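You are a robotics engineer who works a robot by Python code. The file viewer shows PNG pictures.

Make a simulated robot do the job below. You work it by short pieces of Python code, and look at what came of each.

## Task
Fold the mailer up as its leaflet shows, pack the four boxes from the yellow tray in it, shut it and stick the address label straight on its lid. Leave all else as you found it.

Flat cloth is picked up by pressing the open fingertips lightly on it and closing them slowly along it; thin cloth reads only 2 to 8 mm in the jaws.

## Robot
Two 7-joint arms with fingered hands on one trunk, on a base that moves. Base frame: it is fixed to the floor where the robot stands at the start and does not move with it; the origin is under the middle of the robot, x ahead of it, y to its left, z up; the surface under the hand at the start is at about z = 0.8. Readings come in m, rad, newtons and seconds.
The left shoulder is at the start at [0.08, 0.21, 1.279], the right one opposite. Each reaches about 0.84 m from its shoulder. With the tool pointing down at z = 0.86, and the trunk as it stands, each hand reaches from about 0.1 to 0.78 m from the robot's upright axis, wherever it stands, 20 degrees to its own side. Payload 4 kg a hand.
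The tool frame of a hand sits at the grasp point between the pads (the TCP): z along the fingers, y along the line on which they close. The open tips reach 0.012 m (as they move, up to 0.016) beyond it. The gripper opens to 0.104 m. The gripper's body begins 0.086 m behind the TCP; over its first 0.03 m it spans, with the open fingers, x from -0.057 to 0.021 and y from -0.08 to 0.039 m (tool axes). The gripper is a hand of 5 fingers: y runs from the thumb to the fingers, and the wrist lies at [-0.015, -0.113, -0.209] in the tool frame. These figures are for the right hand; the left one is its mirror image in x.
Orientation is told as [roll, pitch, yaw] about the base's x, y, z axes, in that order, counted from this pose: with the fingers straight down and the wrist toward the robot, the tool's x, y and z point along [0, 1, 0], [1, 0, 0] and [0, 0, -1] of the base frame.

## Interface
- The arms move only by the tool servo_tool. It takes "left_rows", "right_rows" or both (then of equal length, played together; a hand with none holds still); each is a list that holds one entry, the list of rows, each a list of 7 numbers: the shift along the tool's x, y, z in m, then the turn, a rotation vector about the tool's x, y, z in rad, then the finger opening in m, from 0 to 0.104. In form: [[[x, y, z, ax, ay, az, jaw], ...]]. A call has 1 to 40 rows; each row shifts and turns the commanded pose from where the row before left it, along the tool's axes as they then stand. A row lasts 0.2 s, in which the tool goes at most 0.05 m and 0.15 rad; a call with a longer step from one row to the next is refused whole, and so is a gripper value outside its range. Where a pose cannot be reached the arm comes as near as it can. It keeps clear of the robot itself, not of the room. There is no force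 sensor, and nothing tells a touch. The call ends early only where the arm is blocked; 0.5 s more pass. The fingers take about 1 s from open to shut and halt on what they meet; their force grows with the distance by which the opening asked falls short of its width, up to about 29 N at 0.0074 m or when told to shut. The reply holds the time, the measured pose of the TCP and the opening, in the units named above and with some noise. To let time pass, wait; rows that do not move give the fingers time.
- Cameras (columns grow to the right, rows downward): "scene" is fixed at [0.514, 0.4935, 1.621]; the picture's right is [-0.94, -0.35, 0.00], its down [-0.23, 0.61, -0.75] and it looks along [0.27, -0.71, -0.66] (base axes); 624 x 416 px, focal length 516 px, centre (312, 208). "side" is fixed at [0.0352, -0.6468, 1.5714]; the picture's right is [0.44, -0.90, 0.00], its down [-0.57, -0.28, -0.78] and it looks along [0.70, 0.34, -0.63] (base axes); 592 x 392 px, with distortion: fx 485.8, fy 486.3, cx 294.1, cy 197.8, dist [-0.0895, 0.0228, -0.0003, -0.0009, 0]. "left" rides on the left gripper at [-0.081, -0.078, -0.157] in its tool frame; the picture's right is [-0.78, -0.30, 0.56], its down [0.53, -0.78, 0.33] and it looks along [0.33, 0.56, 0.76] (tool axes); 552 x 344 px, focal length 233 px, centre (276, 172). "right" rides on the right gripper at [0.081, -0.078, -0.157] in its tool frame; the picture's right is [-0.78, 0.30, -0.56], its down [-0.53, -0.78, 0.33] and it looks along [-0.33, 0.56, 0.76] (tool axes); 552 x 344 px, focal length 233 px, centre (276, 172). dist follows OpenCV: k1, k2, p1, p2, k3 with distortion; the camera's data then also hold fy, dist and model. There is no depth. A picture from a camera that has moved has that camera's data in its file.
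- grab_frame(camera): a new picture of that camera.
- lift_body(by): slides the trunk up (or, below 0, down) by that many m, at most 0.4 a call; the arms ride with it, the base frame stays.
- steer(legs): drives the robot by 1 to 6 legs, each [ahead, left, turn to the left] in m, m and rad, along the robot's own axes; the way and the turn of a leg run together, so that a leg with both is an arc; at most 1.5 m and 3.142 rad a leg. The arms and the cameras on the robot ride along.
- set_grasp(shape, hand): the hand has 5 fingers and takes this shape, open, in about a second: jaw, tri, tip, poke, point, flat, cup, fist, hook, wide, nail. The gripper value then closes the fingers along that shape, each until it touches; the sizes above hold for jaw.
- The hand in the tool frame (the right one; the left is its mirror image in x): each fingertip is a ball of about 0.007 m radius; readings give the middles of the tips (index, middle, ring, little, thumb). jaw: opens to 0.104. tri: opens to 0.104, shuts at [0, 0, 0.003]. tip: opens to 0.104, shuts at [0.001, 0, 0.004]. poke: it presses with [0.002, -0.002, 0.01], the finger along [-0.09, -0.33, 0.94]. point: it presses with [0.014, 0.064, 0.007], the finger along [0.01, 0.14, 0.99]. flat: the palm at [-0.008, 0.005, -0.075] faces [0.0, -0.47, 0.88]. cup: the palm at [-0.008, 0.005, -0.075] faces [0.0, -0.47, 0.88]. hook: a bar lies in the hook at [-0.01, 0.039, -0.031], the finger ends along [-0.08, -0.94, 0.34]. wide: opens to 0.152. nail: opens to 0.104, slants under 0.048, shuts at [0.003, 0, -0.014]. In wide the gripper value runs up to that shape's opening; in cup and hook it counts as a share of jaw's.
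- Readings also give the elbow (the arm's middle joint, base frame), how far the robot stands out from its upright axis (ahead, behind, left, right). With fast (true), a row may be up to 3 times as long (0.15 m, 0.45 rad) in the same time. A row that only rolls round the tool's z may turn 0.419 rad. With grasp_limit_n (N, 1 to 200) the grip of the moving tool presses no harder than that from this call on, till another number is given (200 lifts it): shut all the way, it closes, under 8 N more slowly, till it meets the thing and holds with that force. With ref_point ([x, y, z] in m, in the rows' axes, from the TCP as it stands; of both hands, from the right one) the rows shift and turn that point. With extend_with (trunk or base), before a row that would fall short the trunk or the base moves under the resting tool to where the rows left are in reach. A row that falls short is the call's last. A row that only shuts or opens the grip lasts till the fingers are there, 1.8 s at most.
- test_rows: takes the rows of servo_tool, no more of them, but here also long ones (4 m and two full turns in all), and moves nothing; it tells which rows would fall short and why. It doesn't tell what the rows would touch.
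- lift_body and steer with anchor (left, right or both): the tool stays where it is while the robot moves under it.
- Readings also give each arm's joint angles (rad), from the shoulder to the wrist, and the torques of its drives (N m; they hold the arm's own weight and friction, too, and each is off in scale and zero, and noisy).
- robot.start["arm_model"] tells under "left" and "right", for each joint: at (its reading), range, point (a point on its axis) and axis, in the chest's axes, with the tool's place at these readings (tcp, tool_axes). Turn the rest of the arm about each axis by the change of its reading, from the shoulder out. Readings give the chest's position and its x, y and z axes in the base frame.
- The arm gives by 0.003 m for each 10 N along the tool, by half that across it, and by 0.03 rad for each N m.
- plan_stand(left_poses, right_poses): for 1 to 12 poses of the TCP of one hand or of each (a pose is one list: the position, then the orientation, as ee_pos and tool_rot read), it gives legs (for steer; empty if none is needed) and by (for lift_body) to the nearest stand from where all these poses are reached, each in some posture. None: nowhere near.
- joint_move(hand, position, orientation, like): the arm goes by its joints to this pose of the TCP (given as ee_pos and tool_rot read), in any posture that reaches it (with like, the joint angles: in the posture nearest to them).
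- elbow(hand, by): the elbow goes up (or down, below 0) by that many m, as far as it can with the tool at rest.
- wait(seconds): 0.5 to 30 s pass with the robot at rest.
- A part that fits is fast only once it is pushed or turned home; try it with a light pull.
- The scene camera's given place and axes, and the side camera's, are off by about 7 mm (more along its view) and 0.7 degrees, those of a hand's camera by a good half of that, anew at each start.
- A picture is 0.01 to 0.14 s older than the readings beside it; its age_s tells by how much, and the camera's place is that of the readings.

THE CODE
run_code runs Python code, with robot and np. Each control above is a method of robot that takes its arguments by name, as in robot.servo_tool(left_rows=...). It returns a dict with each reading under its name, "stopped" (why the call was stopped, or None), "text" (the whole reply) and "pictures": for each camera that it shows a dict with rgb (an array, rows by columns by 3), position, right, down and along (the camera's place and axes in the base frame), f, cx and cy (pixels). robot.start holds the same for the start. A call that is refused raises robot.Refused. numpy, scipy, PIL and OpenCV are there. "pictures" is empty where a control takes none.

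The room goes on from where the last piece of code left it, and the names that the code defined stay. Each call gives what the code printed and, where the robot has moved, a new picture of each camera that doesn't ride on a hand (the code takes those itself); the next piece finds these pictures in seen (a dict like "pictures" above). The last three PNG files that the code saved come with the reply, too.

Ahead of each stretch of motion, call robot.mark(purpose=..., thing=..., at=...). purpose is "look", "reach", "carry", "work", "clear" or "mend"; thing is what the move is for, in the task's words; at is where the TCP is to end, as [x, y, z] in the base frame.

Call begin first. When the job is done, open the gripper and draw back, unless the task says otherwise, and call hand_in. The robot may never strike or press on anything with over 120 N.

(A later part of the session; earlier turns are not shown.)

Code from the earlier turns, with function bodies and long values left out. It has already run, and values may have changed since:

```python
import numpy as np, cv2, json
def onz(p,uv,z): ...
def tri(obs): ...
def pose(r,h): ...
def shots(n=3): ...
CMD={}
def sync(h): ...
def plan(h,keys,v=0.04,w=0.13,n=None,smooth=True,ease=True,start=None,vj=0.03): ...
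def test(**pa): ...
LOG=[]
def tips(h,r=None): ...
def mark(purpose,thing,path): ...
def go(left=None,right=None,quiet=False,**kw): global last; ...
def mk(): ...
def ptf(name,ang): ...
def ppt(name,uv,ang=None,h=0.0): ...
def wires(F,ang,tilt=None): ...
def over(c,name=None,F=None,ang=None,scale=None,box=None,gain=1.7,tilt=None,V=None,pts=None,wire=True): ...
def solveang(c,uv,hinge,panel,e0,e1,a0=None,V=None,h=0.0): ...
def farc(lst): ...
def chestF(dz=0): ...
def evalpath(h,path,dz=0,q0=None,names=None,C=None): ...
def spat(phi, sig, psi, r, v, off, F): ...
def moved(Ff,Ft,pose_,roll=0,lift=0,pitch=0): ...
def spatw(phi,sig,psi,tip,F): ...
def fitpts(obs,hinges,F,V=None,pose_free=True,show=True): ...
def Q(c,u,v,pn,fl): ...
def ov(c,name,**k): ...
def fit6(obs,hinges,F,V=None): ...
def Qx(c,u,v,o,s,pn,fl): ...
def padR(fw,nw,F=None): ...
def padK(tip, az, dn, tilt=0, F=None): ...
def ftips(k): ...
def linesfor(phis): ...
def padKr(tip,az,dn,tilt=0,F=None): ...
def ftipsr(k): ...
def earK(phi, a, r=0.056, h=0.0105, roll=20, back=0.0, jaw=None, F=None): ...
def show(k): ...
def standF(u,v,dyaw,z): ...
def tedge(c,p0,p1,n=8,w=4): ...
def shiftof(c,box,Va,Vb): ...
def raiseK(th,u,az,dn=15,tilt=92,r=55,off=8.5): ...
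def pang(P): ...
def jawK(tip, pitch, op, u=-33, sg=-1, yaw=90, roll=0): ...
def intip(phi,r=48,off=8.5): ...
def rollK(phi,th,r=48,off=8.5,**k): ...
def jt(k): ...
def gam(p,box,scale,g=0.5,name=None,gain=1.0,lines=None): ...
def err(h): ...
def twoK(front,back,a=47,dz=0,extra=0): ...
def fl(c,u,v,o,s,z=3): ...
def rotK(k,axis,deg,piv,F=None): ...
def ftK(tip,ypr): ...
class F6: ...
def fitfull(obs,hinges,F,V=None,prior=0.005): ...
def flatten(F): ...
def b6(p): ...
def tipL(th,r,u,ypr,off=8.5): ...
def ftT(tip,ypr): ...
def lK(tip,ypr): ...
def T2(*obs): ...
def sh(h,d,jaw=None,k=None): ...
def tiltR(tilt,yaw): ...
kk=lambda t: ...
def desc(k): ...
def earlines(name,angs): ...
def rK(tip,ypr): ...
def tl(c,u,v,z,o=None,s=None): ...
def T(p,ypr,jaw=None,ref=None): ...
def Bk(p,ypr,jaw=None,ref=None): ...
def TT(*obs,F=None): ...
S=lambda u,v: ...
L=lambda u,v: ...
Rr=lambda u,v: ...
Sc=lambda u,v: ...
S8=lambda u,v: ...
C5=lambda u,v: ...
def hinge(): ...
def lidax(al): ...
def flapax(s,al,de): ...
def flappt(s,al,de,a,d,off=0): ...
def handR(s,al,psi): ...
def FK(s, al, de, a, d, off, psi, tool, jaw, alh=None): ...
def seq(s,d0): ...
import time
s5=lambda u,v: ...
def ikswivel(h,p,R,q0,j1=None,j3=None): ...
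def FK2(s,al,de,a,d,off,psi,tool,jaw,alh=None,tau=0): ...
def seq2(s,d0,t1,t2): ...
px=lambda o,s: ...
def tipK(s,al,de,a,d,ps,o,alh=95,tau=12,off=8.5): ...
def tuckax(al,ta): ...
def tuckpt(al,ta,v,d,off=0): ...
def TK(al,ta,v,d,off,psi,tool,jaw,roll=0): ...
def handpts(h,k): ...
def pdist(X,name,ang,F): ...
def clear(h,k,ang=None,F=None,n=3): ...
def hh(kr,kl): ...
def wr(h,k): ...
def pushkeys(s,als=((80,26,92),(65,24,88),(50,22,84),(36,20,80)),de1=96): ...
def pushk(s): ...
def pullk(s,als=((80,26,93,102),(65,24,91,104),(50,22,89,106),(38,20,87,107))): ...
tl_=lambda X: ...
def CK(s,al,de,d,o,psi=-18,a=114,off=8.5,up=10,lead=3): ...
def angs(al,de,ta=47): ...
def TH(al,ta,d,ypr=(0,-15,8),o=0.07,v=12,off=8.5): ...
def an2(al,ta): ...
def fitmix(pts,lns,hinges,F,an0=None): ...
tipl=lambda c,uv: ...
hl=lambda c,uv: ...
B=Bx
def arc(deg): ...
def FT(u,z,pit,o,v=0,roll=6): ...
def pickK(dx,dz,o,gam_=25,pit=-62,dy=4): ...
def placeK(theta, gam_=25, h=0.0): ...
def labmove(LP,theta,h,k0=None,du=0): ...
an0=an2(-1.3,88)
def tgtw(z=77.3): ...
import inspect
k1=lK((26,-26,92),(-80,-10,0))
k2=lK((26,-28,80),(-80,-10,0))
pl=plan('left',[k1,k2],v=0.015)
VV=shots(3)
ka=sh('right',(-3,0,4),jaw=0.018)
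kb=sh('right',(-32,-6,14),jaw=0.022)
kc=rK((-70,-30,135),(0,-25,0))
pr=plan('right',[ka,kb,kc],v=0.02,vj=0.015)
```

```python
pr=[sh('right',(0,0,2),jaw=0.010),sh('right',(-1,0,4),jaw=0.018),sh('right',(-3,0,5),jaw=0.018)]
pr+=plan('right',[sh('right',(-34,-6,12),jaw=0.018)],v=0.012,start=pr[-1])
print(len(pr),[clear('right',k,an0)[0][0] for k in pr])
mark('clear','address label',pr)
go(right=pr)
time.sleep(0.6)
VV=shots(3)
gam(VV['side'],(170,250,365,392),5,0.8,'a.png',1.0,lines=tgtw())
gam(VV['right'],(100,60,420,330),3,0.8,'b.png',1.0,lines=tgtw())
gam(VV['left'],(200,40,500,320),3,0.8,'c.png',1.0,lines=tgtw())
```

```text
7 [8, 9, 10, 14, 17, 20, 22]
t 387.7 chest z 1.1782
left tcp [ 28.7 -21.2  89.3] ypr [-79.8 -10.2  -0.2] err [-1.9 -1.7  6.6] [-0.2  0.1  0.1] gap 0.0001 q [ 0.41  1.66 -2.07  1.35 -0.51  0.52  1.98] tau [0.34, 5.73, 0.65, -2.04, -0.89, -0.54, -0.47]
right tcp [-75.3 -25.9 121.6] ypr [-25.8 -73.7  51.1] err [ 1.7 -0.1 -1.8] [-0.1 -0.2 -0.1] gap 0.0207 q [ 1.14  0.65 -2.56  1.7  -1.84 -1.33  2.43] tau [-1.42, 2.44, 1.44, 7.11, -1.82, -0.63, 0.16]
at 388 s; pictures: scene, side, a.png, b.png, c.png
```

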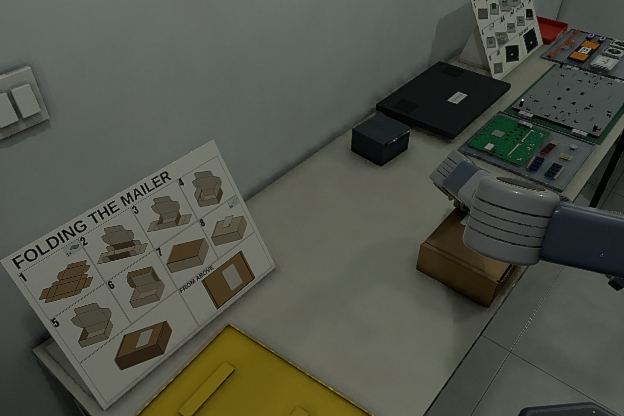

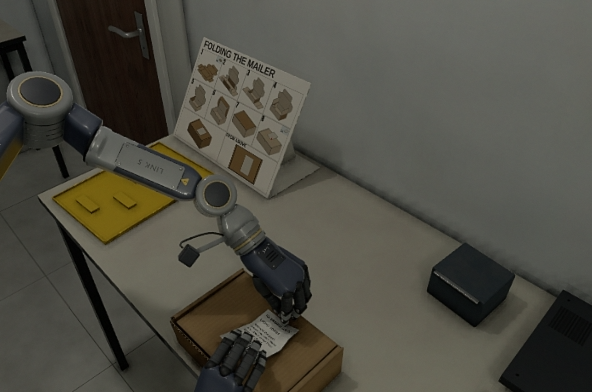

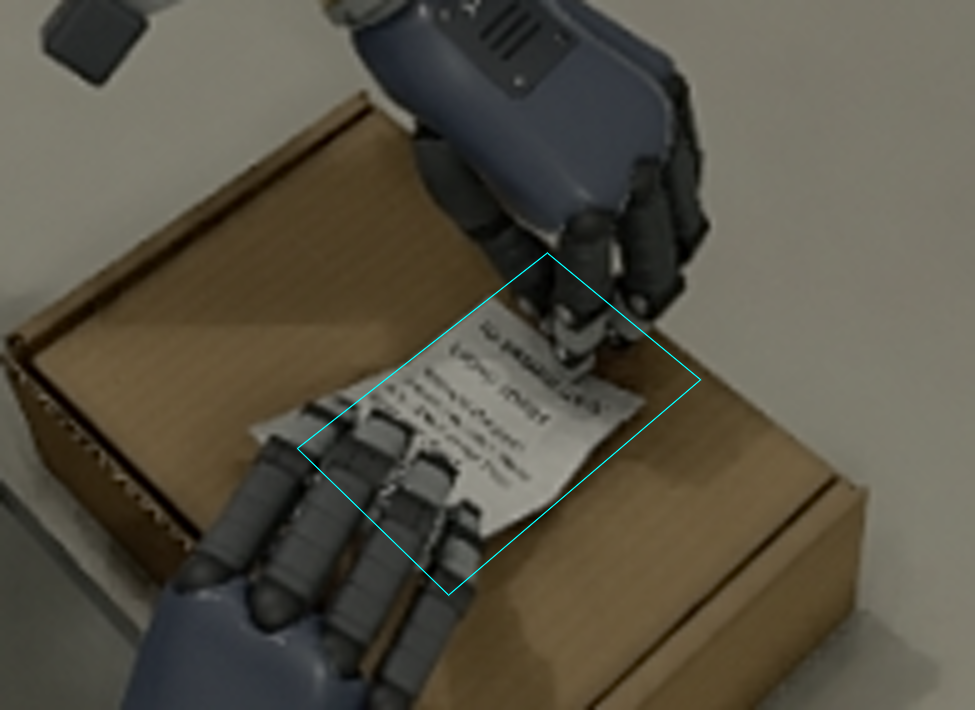

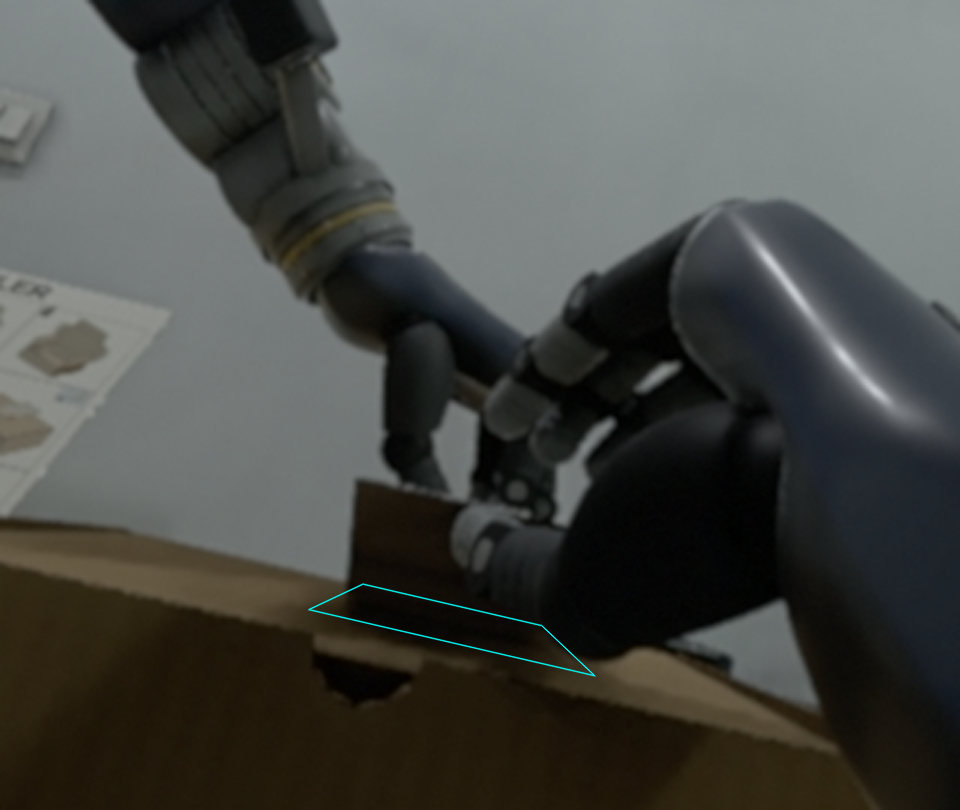

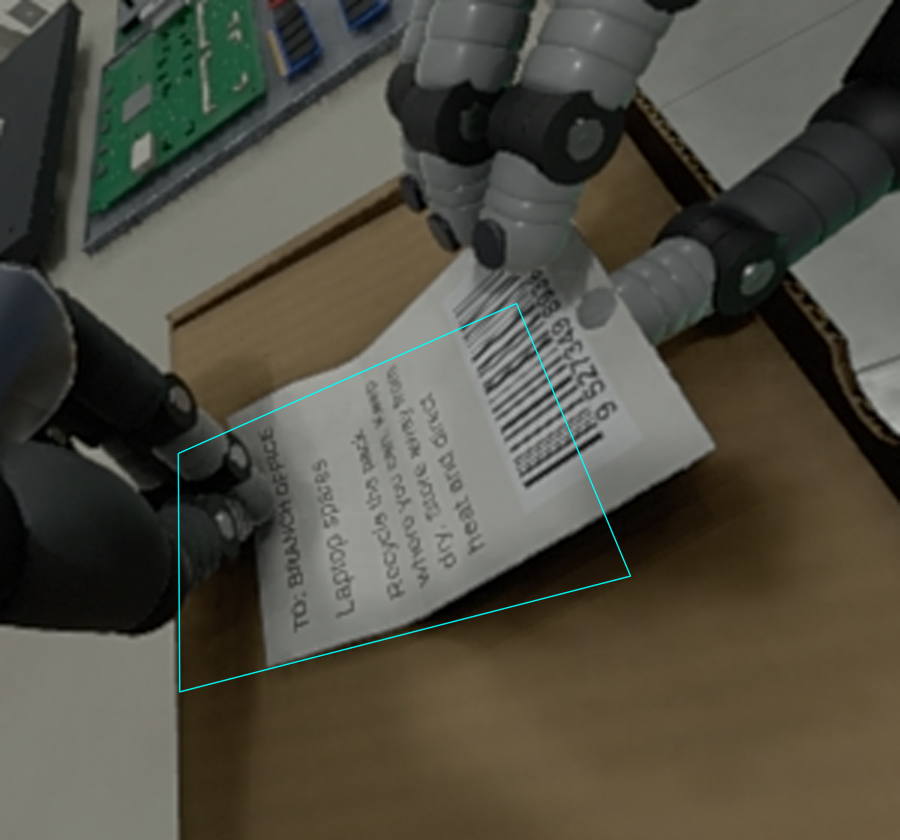

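```python
VV=shots(5)
gam(VV['side'],(160,250,365,392),5,0.8,'a.png',1.0,lines=wires(B,an0))
gam(VV['scene'],(395,170,570,320),5,0.8,'b.png',1.0,lines=wires(B,an0))
gam(VV['right'],(180,180,340,320),6,0.55,'c.png',1.2)
print(np.round([B.l(t)*1000 for t in tips('right')],1))
print(np.round([B.l(t)*1000 for t in tips('left')],1))
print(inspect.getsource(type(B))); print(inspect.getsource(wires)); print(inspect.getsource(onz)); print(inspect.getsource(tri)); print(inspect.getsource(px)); print(an0)
for l in LOG[-3:]: print(l['clock'], l['right_joint_torques'] if 'right_joint_torques' in l else list(l.keys()))
```

```text
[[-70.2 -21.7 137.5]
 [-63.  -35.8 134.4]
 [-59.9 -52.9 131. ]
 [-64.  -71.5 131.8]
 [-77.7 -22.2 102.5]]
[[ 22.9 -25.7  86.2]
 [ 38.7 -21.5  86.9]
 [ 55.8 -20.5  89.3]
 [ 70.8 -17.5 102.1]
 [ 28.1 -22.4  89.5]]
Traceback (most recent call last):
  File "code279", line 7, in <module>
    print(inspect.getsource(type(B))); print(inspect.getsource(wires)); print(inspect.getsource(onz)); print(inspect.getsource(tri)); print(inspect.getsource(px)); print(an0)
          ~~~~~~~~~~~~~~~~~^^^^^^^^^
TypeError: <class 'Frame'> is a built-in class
at 388 s; pictures: a.png, b.png, c.png
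```

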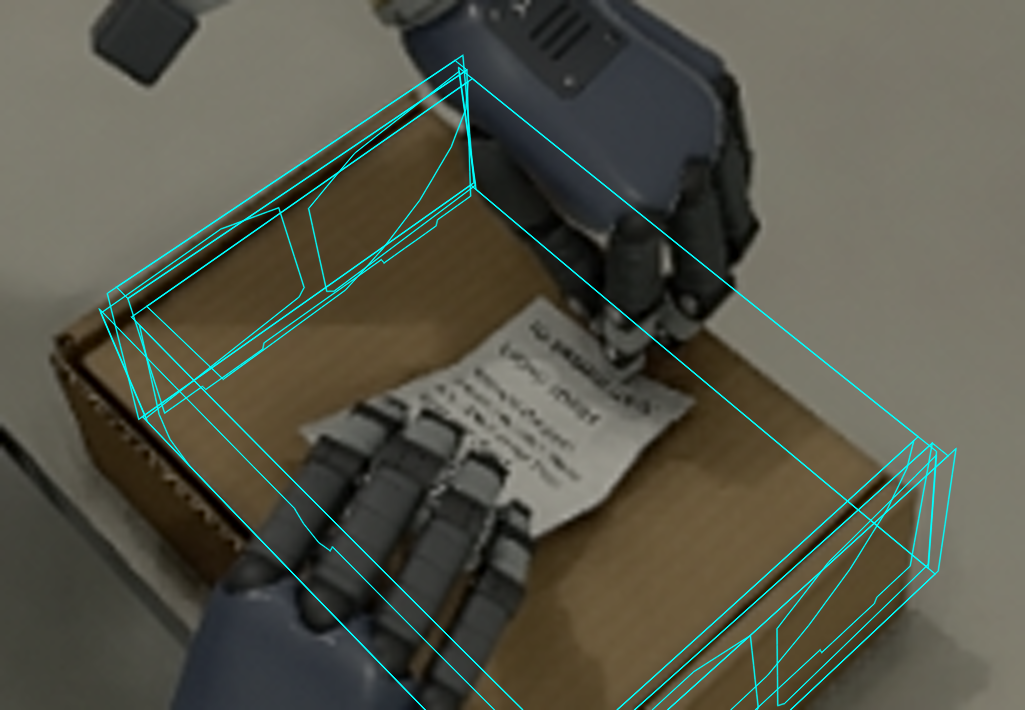

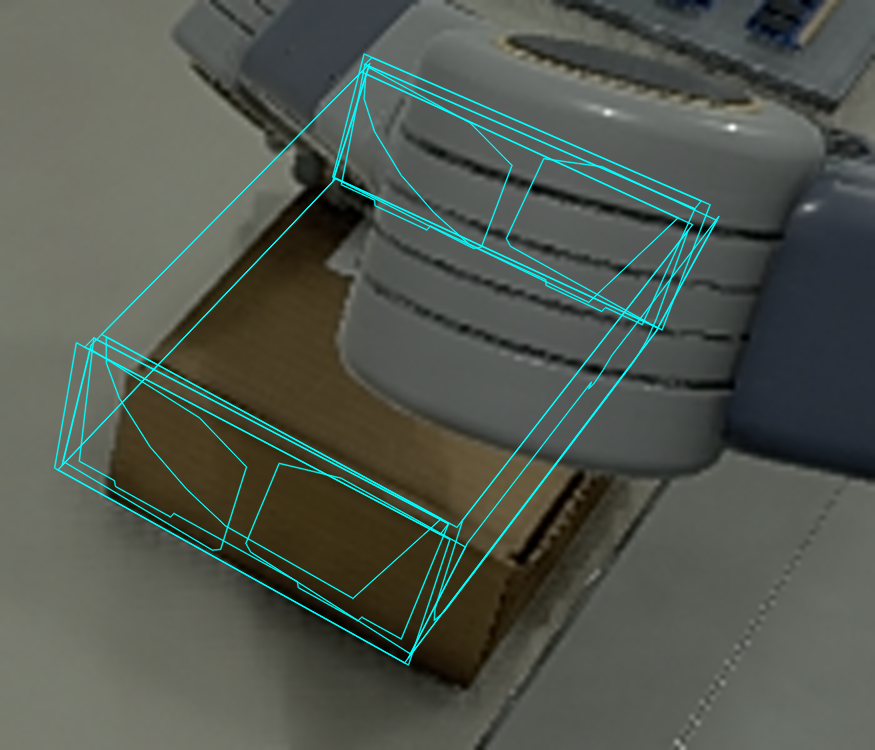

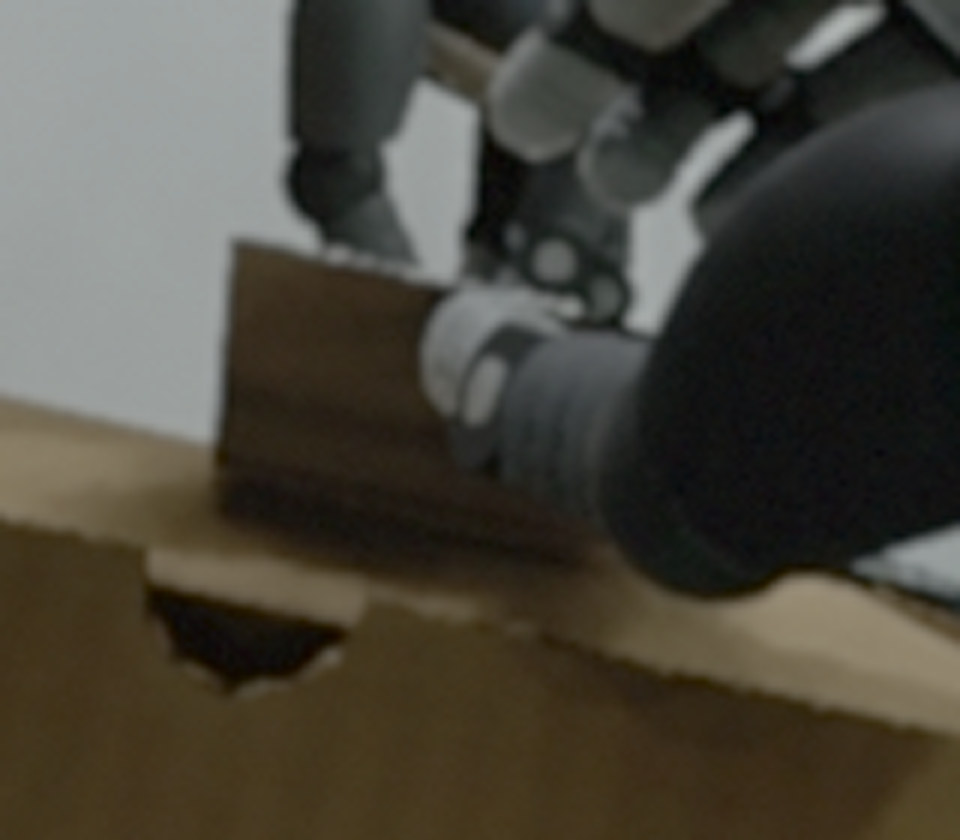

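```python
S=px((160,250),5); C=px((395,170),5); Lc=px((200,40),3)
def oz(c,uv,z): return np.round(B.l(onz(VV[c],uv,0.8+z/1000))*1000,1)
# before (earlier crops): scene origin (395,150), side origin (170,250)
C0=px((395,150),5); S0=px((170,250),5)
for nm,c,a,b,z in [('LF bottom','scene',C0(408,763),C(467,688),0),('LB bottom','scene',C0(61,570),C(107,492),0),('LB top','scene',C0(79,447),C(125,368),77),
                   ('RB top','side',S0(905,452),S(918,490),77),('RB bot','side',S0(890,575),S(908,608),0),('LF top','side',S0(53,300),S(55,338),77),('lid RB','side',S0(873,441),S(886,477),77),('lid LF','side',S0(83,318),S(83,358),74)]:
    A_,B_=oz(c,a,z),oz(c,b,z); print(nm,A_,B_,B_-A_)
for nm,a,b in [('far L',S(540,297),Lc(268,666)),('far R',S(695,400),Lc(228,415)),('front L',S(300,430),Lc(715,447)),('kink L',S(452,367),Lc(418,622)),('kink R',S(606,501),Lc(352,362))]:
    X,e=tri([(VV['side'],a),(VV['left'],b)]); print(nm,np.round(B.l(X)*1000,1),np.round(np.array(e)*1000,1))
for l in LOG[-3:]: print(l['clock'], l['right_joint torques'],l['left_joint torques'])
gam(VV['left'],(250,90,460,280),5,0.8,'c.png',1.0)
gam(VV['side'],(210,290,310,370),10,0.8,'a.png',1.0)
```

```text
LF bottom [-82.3 123.7   0. ] [-106.   120.1    0. ] [-23.7  -3.6   0. ]
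LB bottom [ 80.6 123.7   0. ] [ 58.7 121.9   0. ] [-21.9  -1.8   0. ]
LB top [ 80.6 127.2  77. ] [ 59.7 125.6  77. ] [-20.9  -1.6   0. ]
RB top [  81.7 -127.3   77. ] [  61.9 -128.4   77. ] [-19.8  -1.1   0. ]
RB bot [  83.  -126.9    0. ] [  65.1 -127.6    0. ] [-17.9  -0.7   0. ]
LF top [-85.8 124.   77. ] [-107.4  121.9   77. ] [-21.6  -2.1   0. ]
lid RB [  77.4 -116.9   77. ] [  58.2 -117.7   77. ] [-19.2  -0.8   0. ]
lid LF [-81.6 112.3  74. ] [-104.2  110.1   74. ] [-22.6  -2.2   0. ]
far L [25.6 17.2 77.1] [0.6 0.6]
far R [ 28.1 -57.1  86.6] [1.7 1.7]
front L [-81.4  12.5 109.1] [1.1 1.1]
kink L [-15.9  16.2  77. ] [0.4 0.4]
kink R [-14.6 -60.7  79.4] [0.3 0.3]
384.6 [-0.58, 1.91, 2.42, 5.94, -0.82, -0.72, 0.02] [0.29, 7.64, 4.78, -0.47, 0.28, -0.62, -0.02]
385.9 [-1.4, 1.3, 2.3, 6.21, -1.24, -0.77, 0.13] [0.6, 5.42, 1.04, 0.15, -0.53, -0.06, -0.23]
387.7 [-1.42, 2.44, 1.44, 7.11, -1.82, -0.63, 0.16] [0.34, 5.73, 0.65, -2.04, -0.89, -0.54, -0.47]
at 388 s; pictures: c.png, a.png
```

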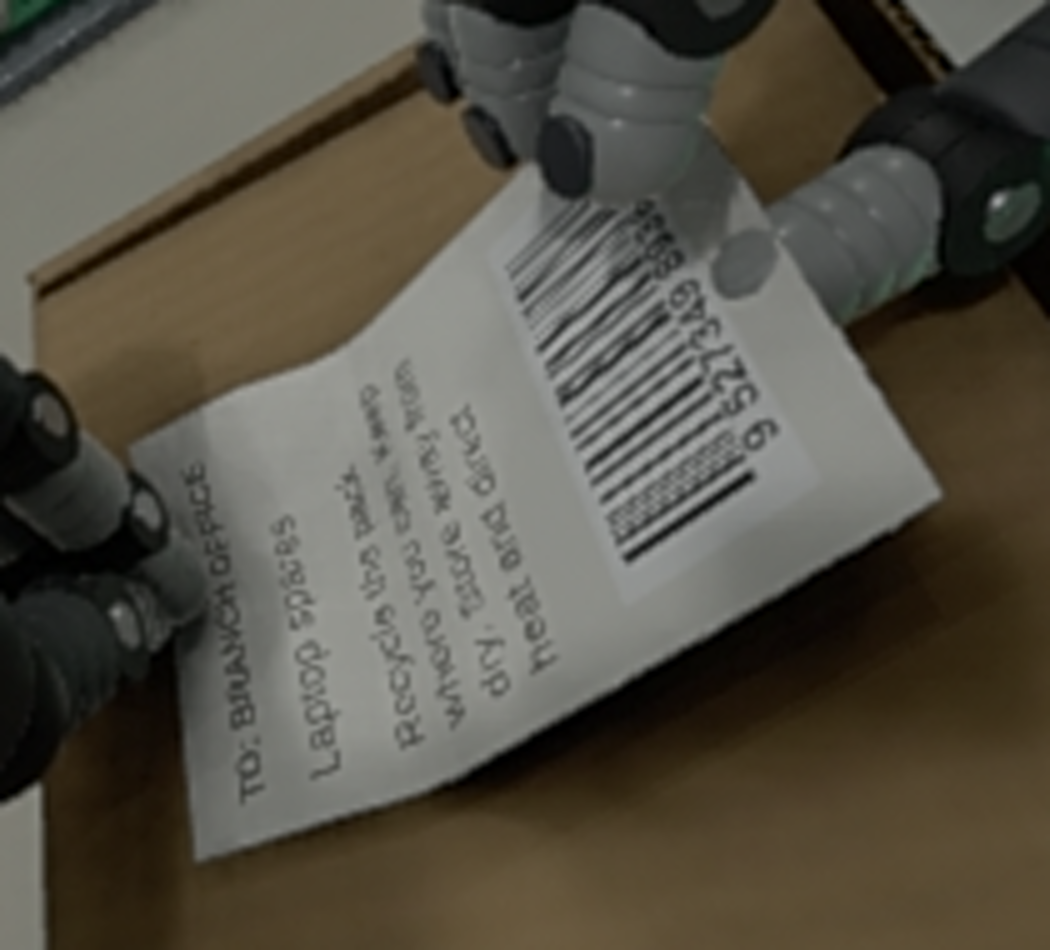

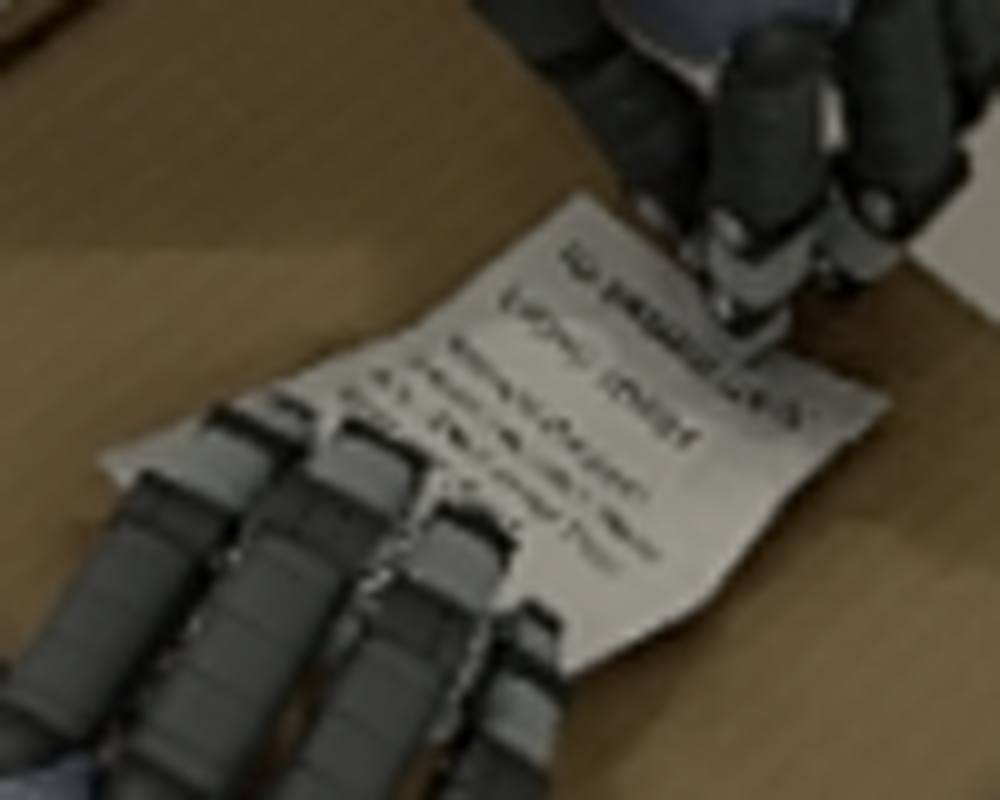

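```python
pA,RA=pose(LOG[-2],'left'); pB,RB=pose(LOG[-1],'left')
T=RA@RB.T
old=dict(VV['left']); old['position']=pA+T@(VV['left']['position']-pB)
for k in ('right','down','along'): old[k]=T@VV['left'][k]
for nm,a,b in [('front L',S0(312,362),Lc(538,510)),('far R',S0(697,378),None),('kink R',S0(628,441),Lc(285,402)),('kink L',S0(460,312),Lc(330,645))]:
    if b is None: print(nm,oz('side',a,77.5)); continue
    X,e=tri([(VV['side'],a),(old,b)]); print(nm,np.round(B.l(X)*1000,1),np.round(np.array(e)*1000,1))
print('far L old',np.round(B.l(onz(old,Lc(183,684),0.8775))*1000,1))
print('far L new',np.round(B.l(onz(VV['left'],Lc(268,666),0.8775))*1000,1))
Rr=px((180,180),6)
X,e=tri([(VV['side'],S(300,430)),(VV['left'],Lc(715,447)),(VV['right'],Rr(234,240))]); print('front L new',np.round(B.l(X)*1000,1),np.round(np.array(e)*1000,1))
X,e=tri([(VV['left'],Lc(418,622)),(VV['right'],Rr(218,508))]); print('kink L new',np.round(B.l(X)*1000,1),np.round(np.array(e)*1000,1))
for z in (107,109,111): print('disc',z,oz('left',Lc(597,308),z),'edge',oz('left',Lc(620,297),z))
for l in LOG[-3:]: print(np.round([B.l(t)*1000 for t in tips('right',l)],1)[[0,4]].tolist())
```

```text
front L [-52.2  17.7 111.4] [2. 2.]
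far R [ 53.5 -58.   77.5]
kink R [ 16.3 -59.3  74.8] [3.5 3.5]
kink L [10.3 18.6 77.3] [3.5 3.5]
far L old [51.8 19.  77.5]
far L new [24.7 17.4 77.5]
front L new [-81.2  12.2 107.9] [1.3 1.3 0.8]
kink L new [-13.7  13.   70.6] [1. 1.]
disc 107 [-76.7 -22.9 107. ] edge [-81.  -23.1 107. ]
disc 109 [-76.6 -21.4 109. ] edge [-80.9 -21.6 109. ]
disc 111 [-76.6 -19.9 111. ] edge [-80.8 -20.1 111. ]
[[-40.3, -13.8, 113.9], [-41.8, -18.9, 104.2]]
[[-40.3, -13.8, 113.9], [-41.8, -18.9, 104.2]]
[[-70.2, -21.7, 137.5], [-77.7, -22.2, 102.5]]
at 388 s; pictures: none, as the robot has not moved
```

```python
B_old=B
B=type(B)(*(B_old.w(np.array([-21.2,-1.9,0])/1000)[:2]),B_old.yaw+np.radians(0.7),0.8)
print(B.__dict__)
pr=plan('right',[sh('right',(13,3,1))],v=0.006)
print(len(pr),[clear('right',k,an0)[0] for k in pr])
mark('mend','address label: take the pull off it',pr)
go(right=pr)
time.sleep(0.6)
VV=shots(5)
gam(VV['side'],(160,250,365,392),5,0.8,'a.png',1.0,lines=tgtw())
gam(VV['right'],(180,180,340,320),6,0.55,'b.png',1.2)
gam(VV['left'],(200,40,500,320),3,0.8,'c.png',1.0,lines=tgtw())
print(np.round([B.l(t)*1000 for t in tips('right')],1))
print(np.round([B.l(t)*1000 for t in tips('left')],1))
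```

```text
{'o': array([ 0.44635125, -0.36854685,  0.8       ]), 'yaw': np.float64(-0.3353130113587105), 'R': array([[ 0.94430735,  0.32906476,  0.        ],
       [-0.32906476,  0.94430735, -0.        ],
       [-0.        ,  0.        ,  1.        ]])}
4 [(20, 'front', 'thb'), (18, 'front', 'thb'), (18, 'front', 'thb'), (17, 'front', 'thb')]
t 389.7 chest z 1.1782
left tcp [ 49.8 -20.   89.2] ypr [-80.6 -10.2   0. ] err [-1.8 -1.8  6.5] [-0.2 -0.   0.1] gap 0.0001 q [ 0.41  1.65 -2.07  1.35 -0.51  0.52  1.97] tau [0.92, 5.94, 0.52, -1.41, -0.76, -0.46, -0.31]
right tcp [-42.9 -20.9 123.5] ypr [-26.5 -73.5  51.2] err [ 0.2 -0.7 -0.9] [ 0.1 -0.1  0.1] gap 0.0191 q [ 1.12  0.64 -2.5   1.68 -1.83 -1.3   2.44] tau [-0.56, 4.08, 2.92, 5.18, -0.97, -0.6, 0.07]
[[-37.6 -16.8 139.3]
 [-30.6 -30.9 136.2]
 [-27.7 -48.  132.8]
 [-31.9 -66.6 133.5]
 [-44.7 -17.6 106.3]]
[[ 43.9 -24.4  86.1]
 [ 59.8 -20.4  86.8]
 [ 76.9 -19.6  89.3]
 [ 91.8 -16.8 102.2]
 [ 49.2 -21.2  89.4]]
at 390 s; pictures: scene, side, a.png, b.png, c.png
```

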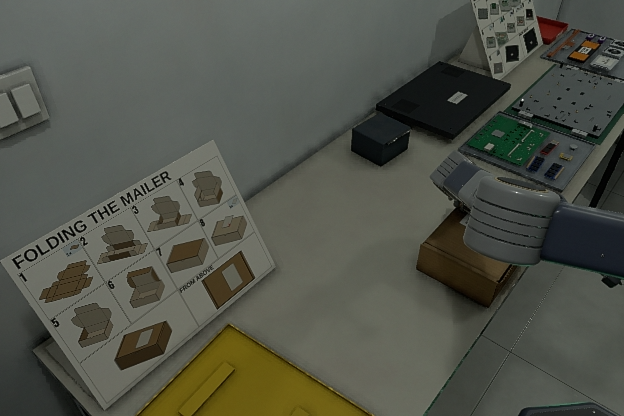

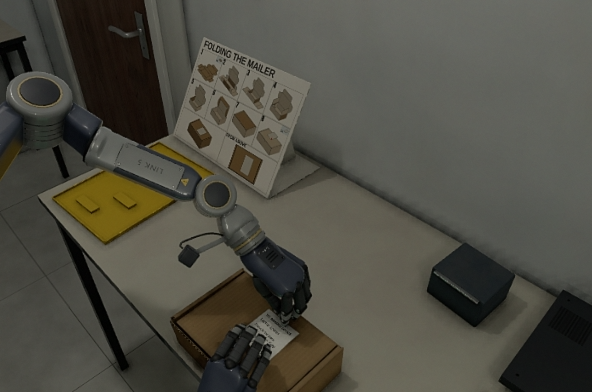

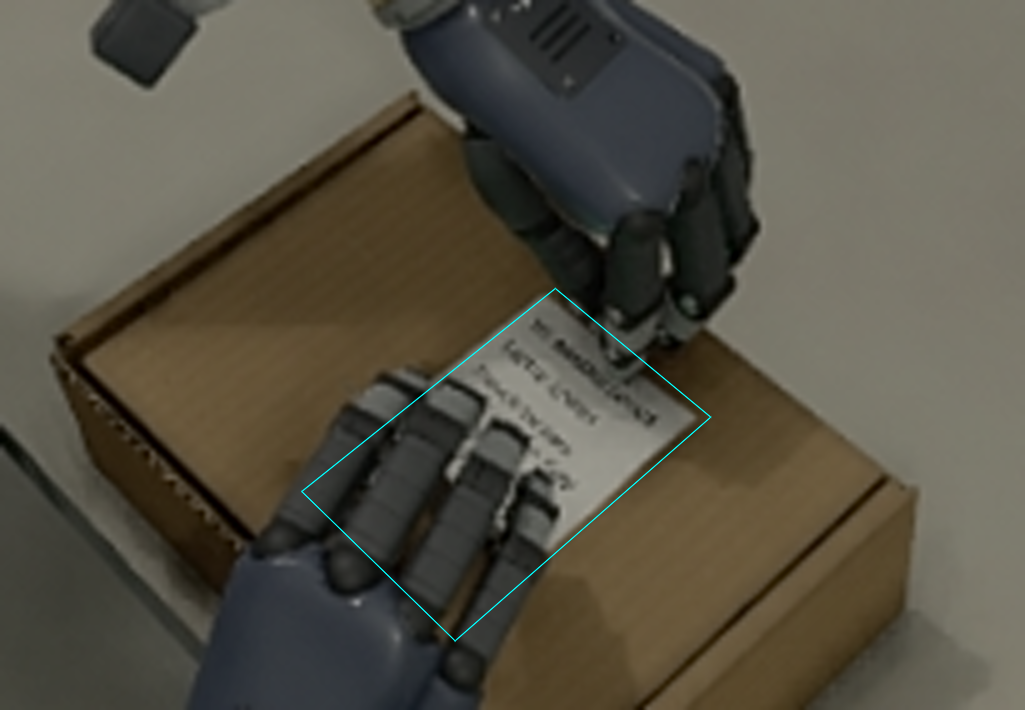

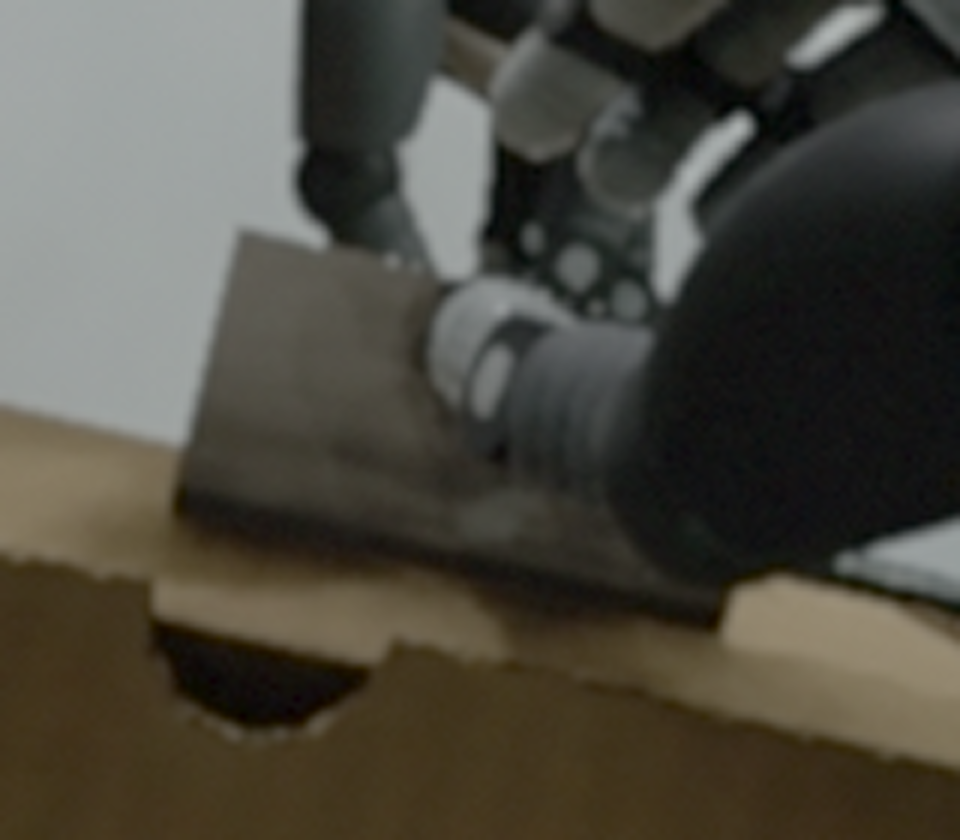

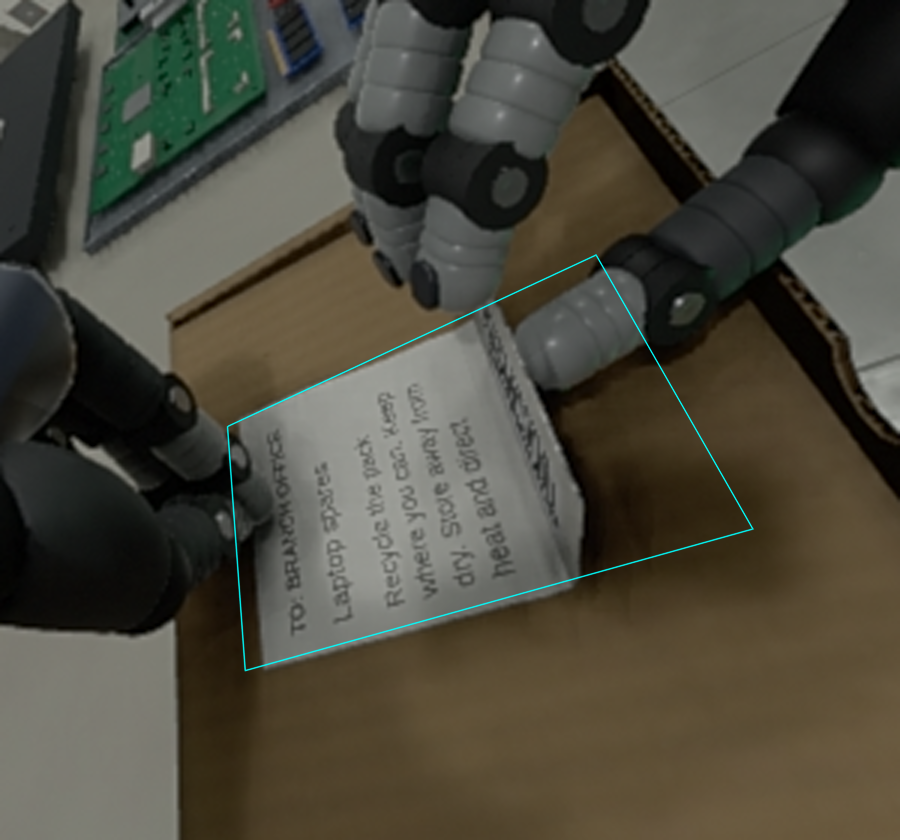

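```python
for nm,a,b in [('far L',S(545,296),Lc(263,668)),('far R',S(697,419),Lc(236,425))]:
    print(nm,oz('side',a,77.3),oz('left',b,77.3))
print('bend L',oz('left',Lc(574,588),76),'bend R',oz('left',Lc(470,323),76))
X,e=tri([(VV['left'],Lc(578,495)),(VV['right'],Rr(240,230))]); print('front L',np.round(B.l(X)*1000,1),np.round(np.array(e)*1000,1))
pr=plan('right',[sh('right',(-14,-1,-4))],v=0.006)
print(len(pr),[clear('right',k,an0)[0] for k in pr]); test(right=pr)
```

```text
far L [49.1 17.7 77.3] [48.4 18.5 77.3]
far R [ 50.2 -56.5  77.3] [ 50.4 -57.7  77.3]
bend L [-27.9  19.6  76. ] bend R [-27.1 -55.5  76. ]
front L [-39.2  18.4 111.3] [1.2 1.2]
4 [(17, 'front', 'thb'), (17, 'front', 'thb'), (18, 'front', 'th'), (17, 'front', 'th')]
right 4 every row is in reach
at 390 s; pictures: scene, side
```

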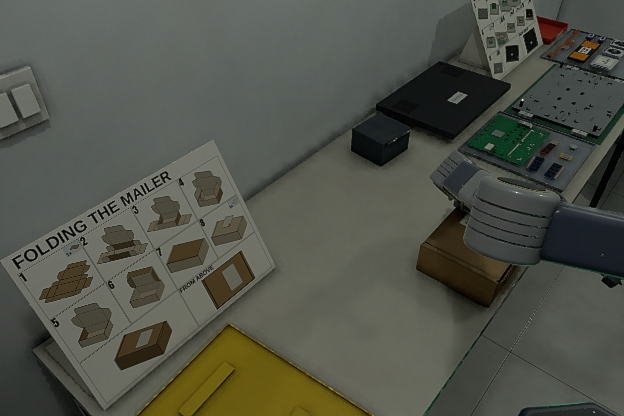

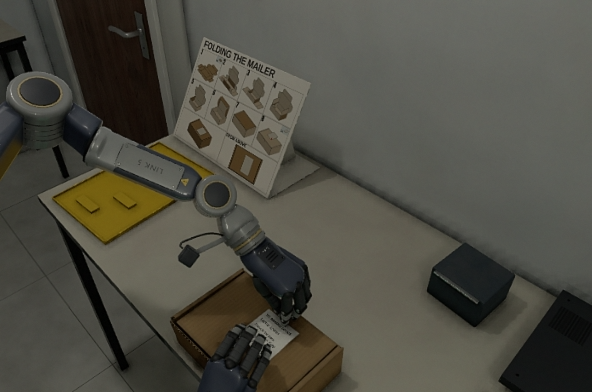

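```python
mark('mend','address label: free its front end from the thumb',pr)
go(right=pr)
time.sleep(0.6)
VV=shots(5)
gam(VV['side'],(160,250,365,392),5,0.8,'a.png',1.0,lines=tgtw())
gam(VV['right'],(180,180,340,320),6,0.55,'b.png',1.2)
gam(VV['left'],(200,40,500,320),3,0.8,'c.png',1.0,lines=tgtw())
print(np.round([B.l(t)*1000 for t in tips('right')],1))
```

```text
t 390.8 chest z 1.1784
left tcp [ 49.8 -20.   89.2] ypr [-80.6 -10.2   0. ] err [-1.8 -1.8  6.5] [-0.2 -0.   0.1] gap 0.0001 q [ 0.41  1.65 -2.07  1.35 -0.51  0.52  1.97] tau [0.72, 6.2, 0.92, -1.52, -0.76, -0.46, -0.33]
right tcp [-57.2 -23.  119.3] ypr [-26.2 -73.5  51.1] err [-0.1 -1.8 -1.1] [ 0.  -0.   0.2] gap 0.0186 q [ 1.13  0.65 -2.56  1.69 -1.83 -1.34  2.43] tau [-0.4, 3.1, 2.63, 5.42, -1.03, -0.69, -0.01]
[[-51.9 -18.9 135.1]
 [-44.8 -33.  132. ]
 [-41.9 -50.1 128.6]
 [-46.1 -68.7 129.4]
 [-58.6 -19.1 102.6]]
at 391 s; pictures: scene, side, a.png, b.png, c.png
```

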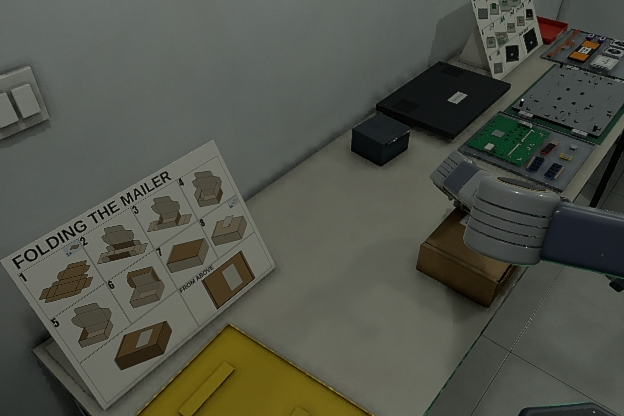

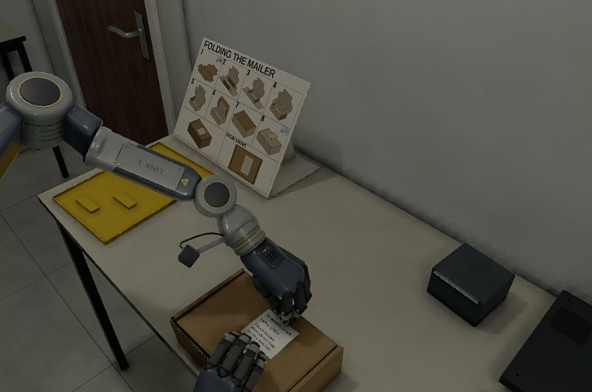

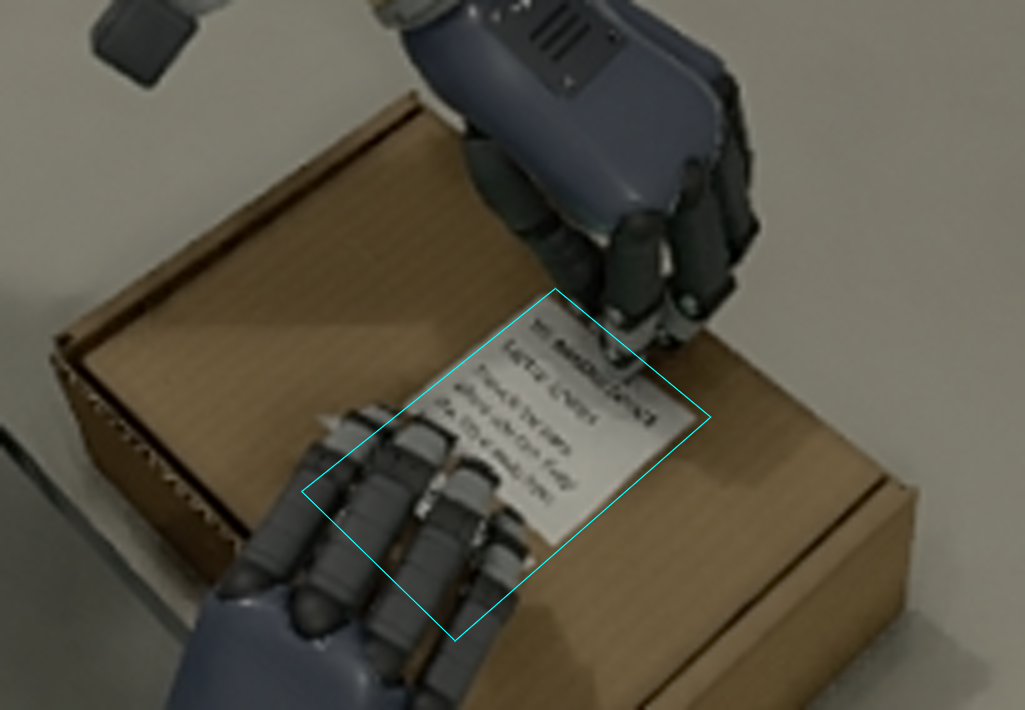

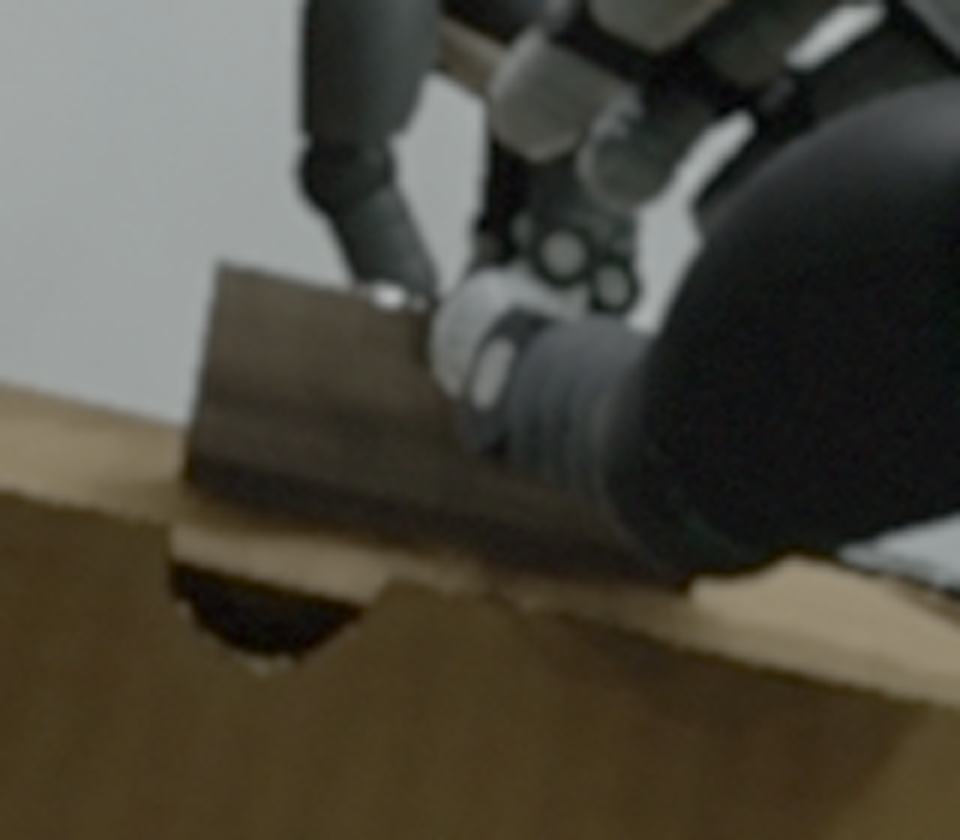

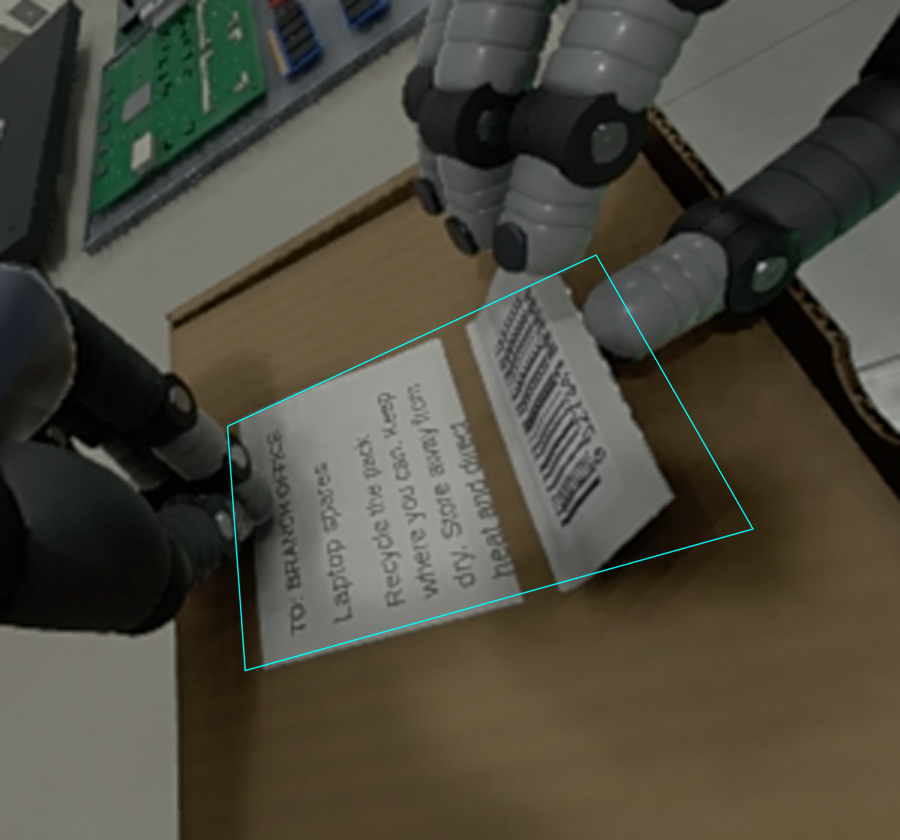

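```python
pr=plan('right',[sh('right',(-14,-2,4))],v=0.007)
print(len(pr),[clear('right',k,an0)[0] for k in pr]); test(right=pr)
mark('mend','address label: free its front end from the thumb',pr)
go(right=pr)
time.sleep(0.6)
VV=shots(5)
gam(VV['side'],(160,250,365,392),5,0.8,'a.png',1.0,lines=tgtw())
gam(VV['right'],(180,180,340,320),6,0.55,'b.png',1.2)
gam(VV['left'],(200,40,500,320),3,0.8,'c.png',1.0,lines=tgtw())
print(np.round([B.l(t)*1000 for t in tips('right')],1))
```

```text
4 [(18, 'front', 'th'), (19, 'front', 'th'), (21, 'front', 'th'), (22, 'front', 'th')]
right 4 right hand would fall short: row 3 (row 3: joint 3 at its end (1 is at the shoulder); short by 0.007 m and 0.0 rad; another posture of the arm reaches the last pose; with extend_with the robot looks for a place from which the rows are in reach)
STOP None ['right hand out of reach, approached as far as the arm can: row 3 (row 3: joint 3 at its end (1 is at the shoulder); short by 0.006 m and 0.0 rad)']
t 391.9 chest z 1.1785
left tcp [ 49.8 -20.1  89.2] ypr [-80.6 -10.2   0.1] err [-1.7 -1.9  6.5] [-0.2 -0.1  0.1] gap 0.0001 q [ 0.41  1.65 -2.07  1.35 -0.51  0.52  1.97] tau [0.48, 5.88, 0.83, -1.33, -0.74, -0.38, -0.29]
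right tcp [-64.4 -22.9 122.6] ypr [-26.2 -74.   50.6] err [ 6.7  0.3 -1.8] [-0.3 -0.5 -0.2] gap 0.0186 q [ 0.91  0.74 -2.56  1.71 -1.68 -1.53  2.37] tau [-0.37, 4.45, 3.2, 4.4, -1.1, -0.48, 0.07]
[[-59.2 -18.7 138.5]
 [-52.2 -32.9 135.5]
 [-49.4 -50.1 132.2]
 [-53.8 -68.6 133. ]
 [-65.7 -19.1 105.8]]
at 392 s; pictures: scene, side, a.png, b.png, c.png
```

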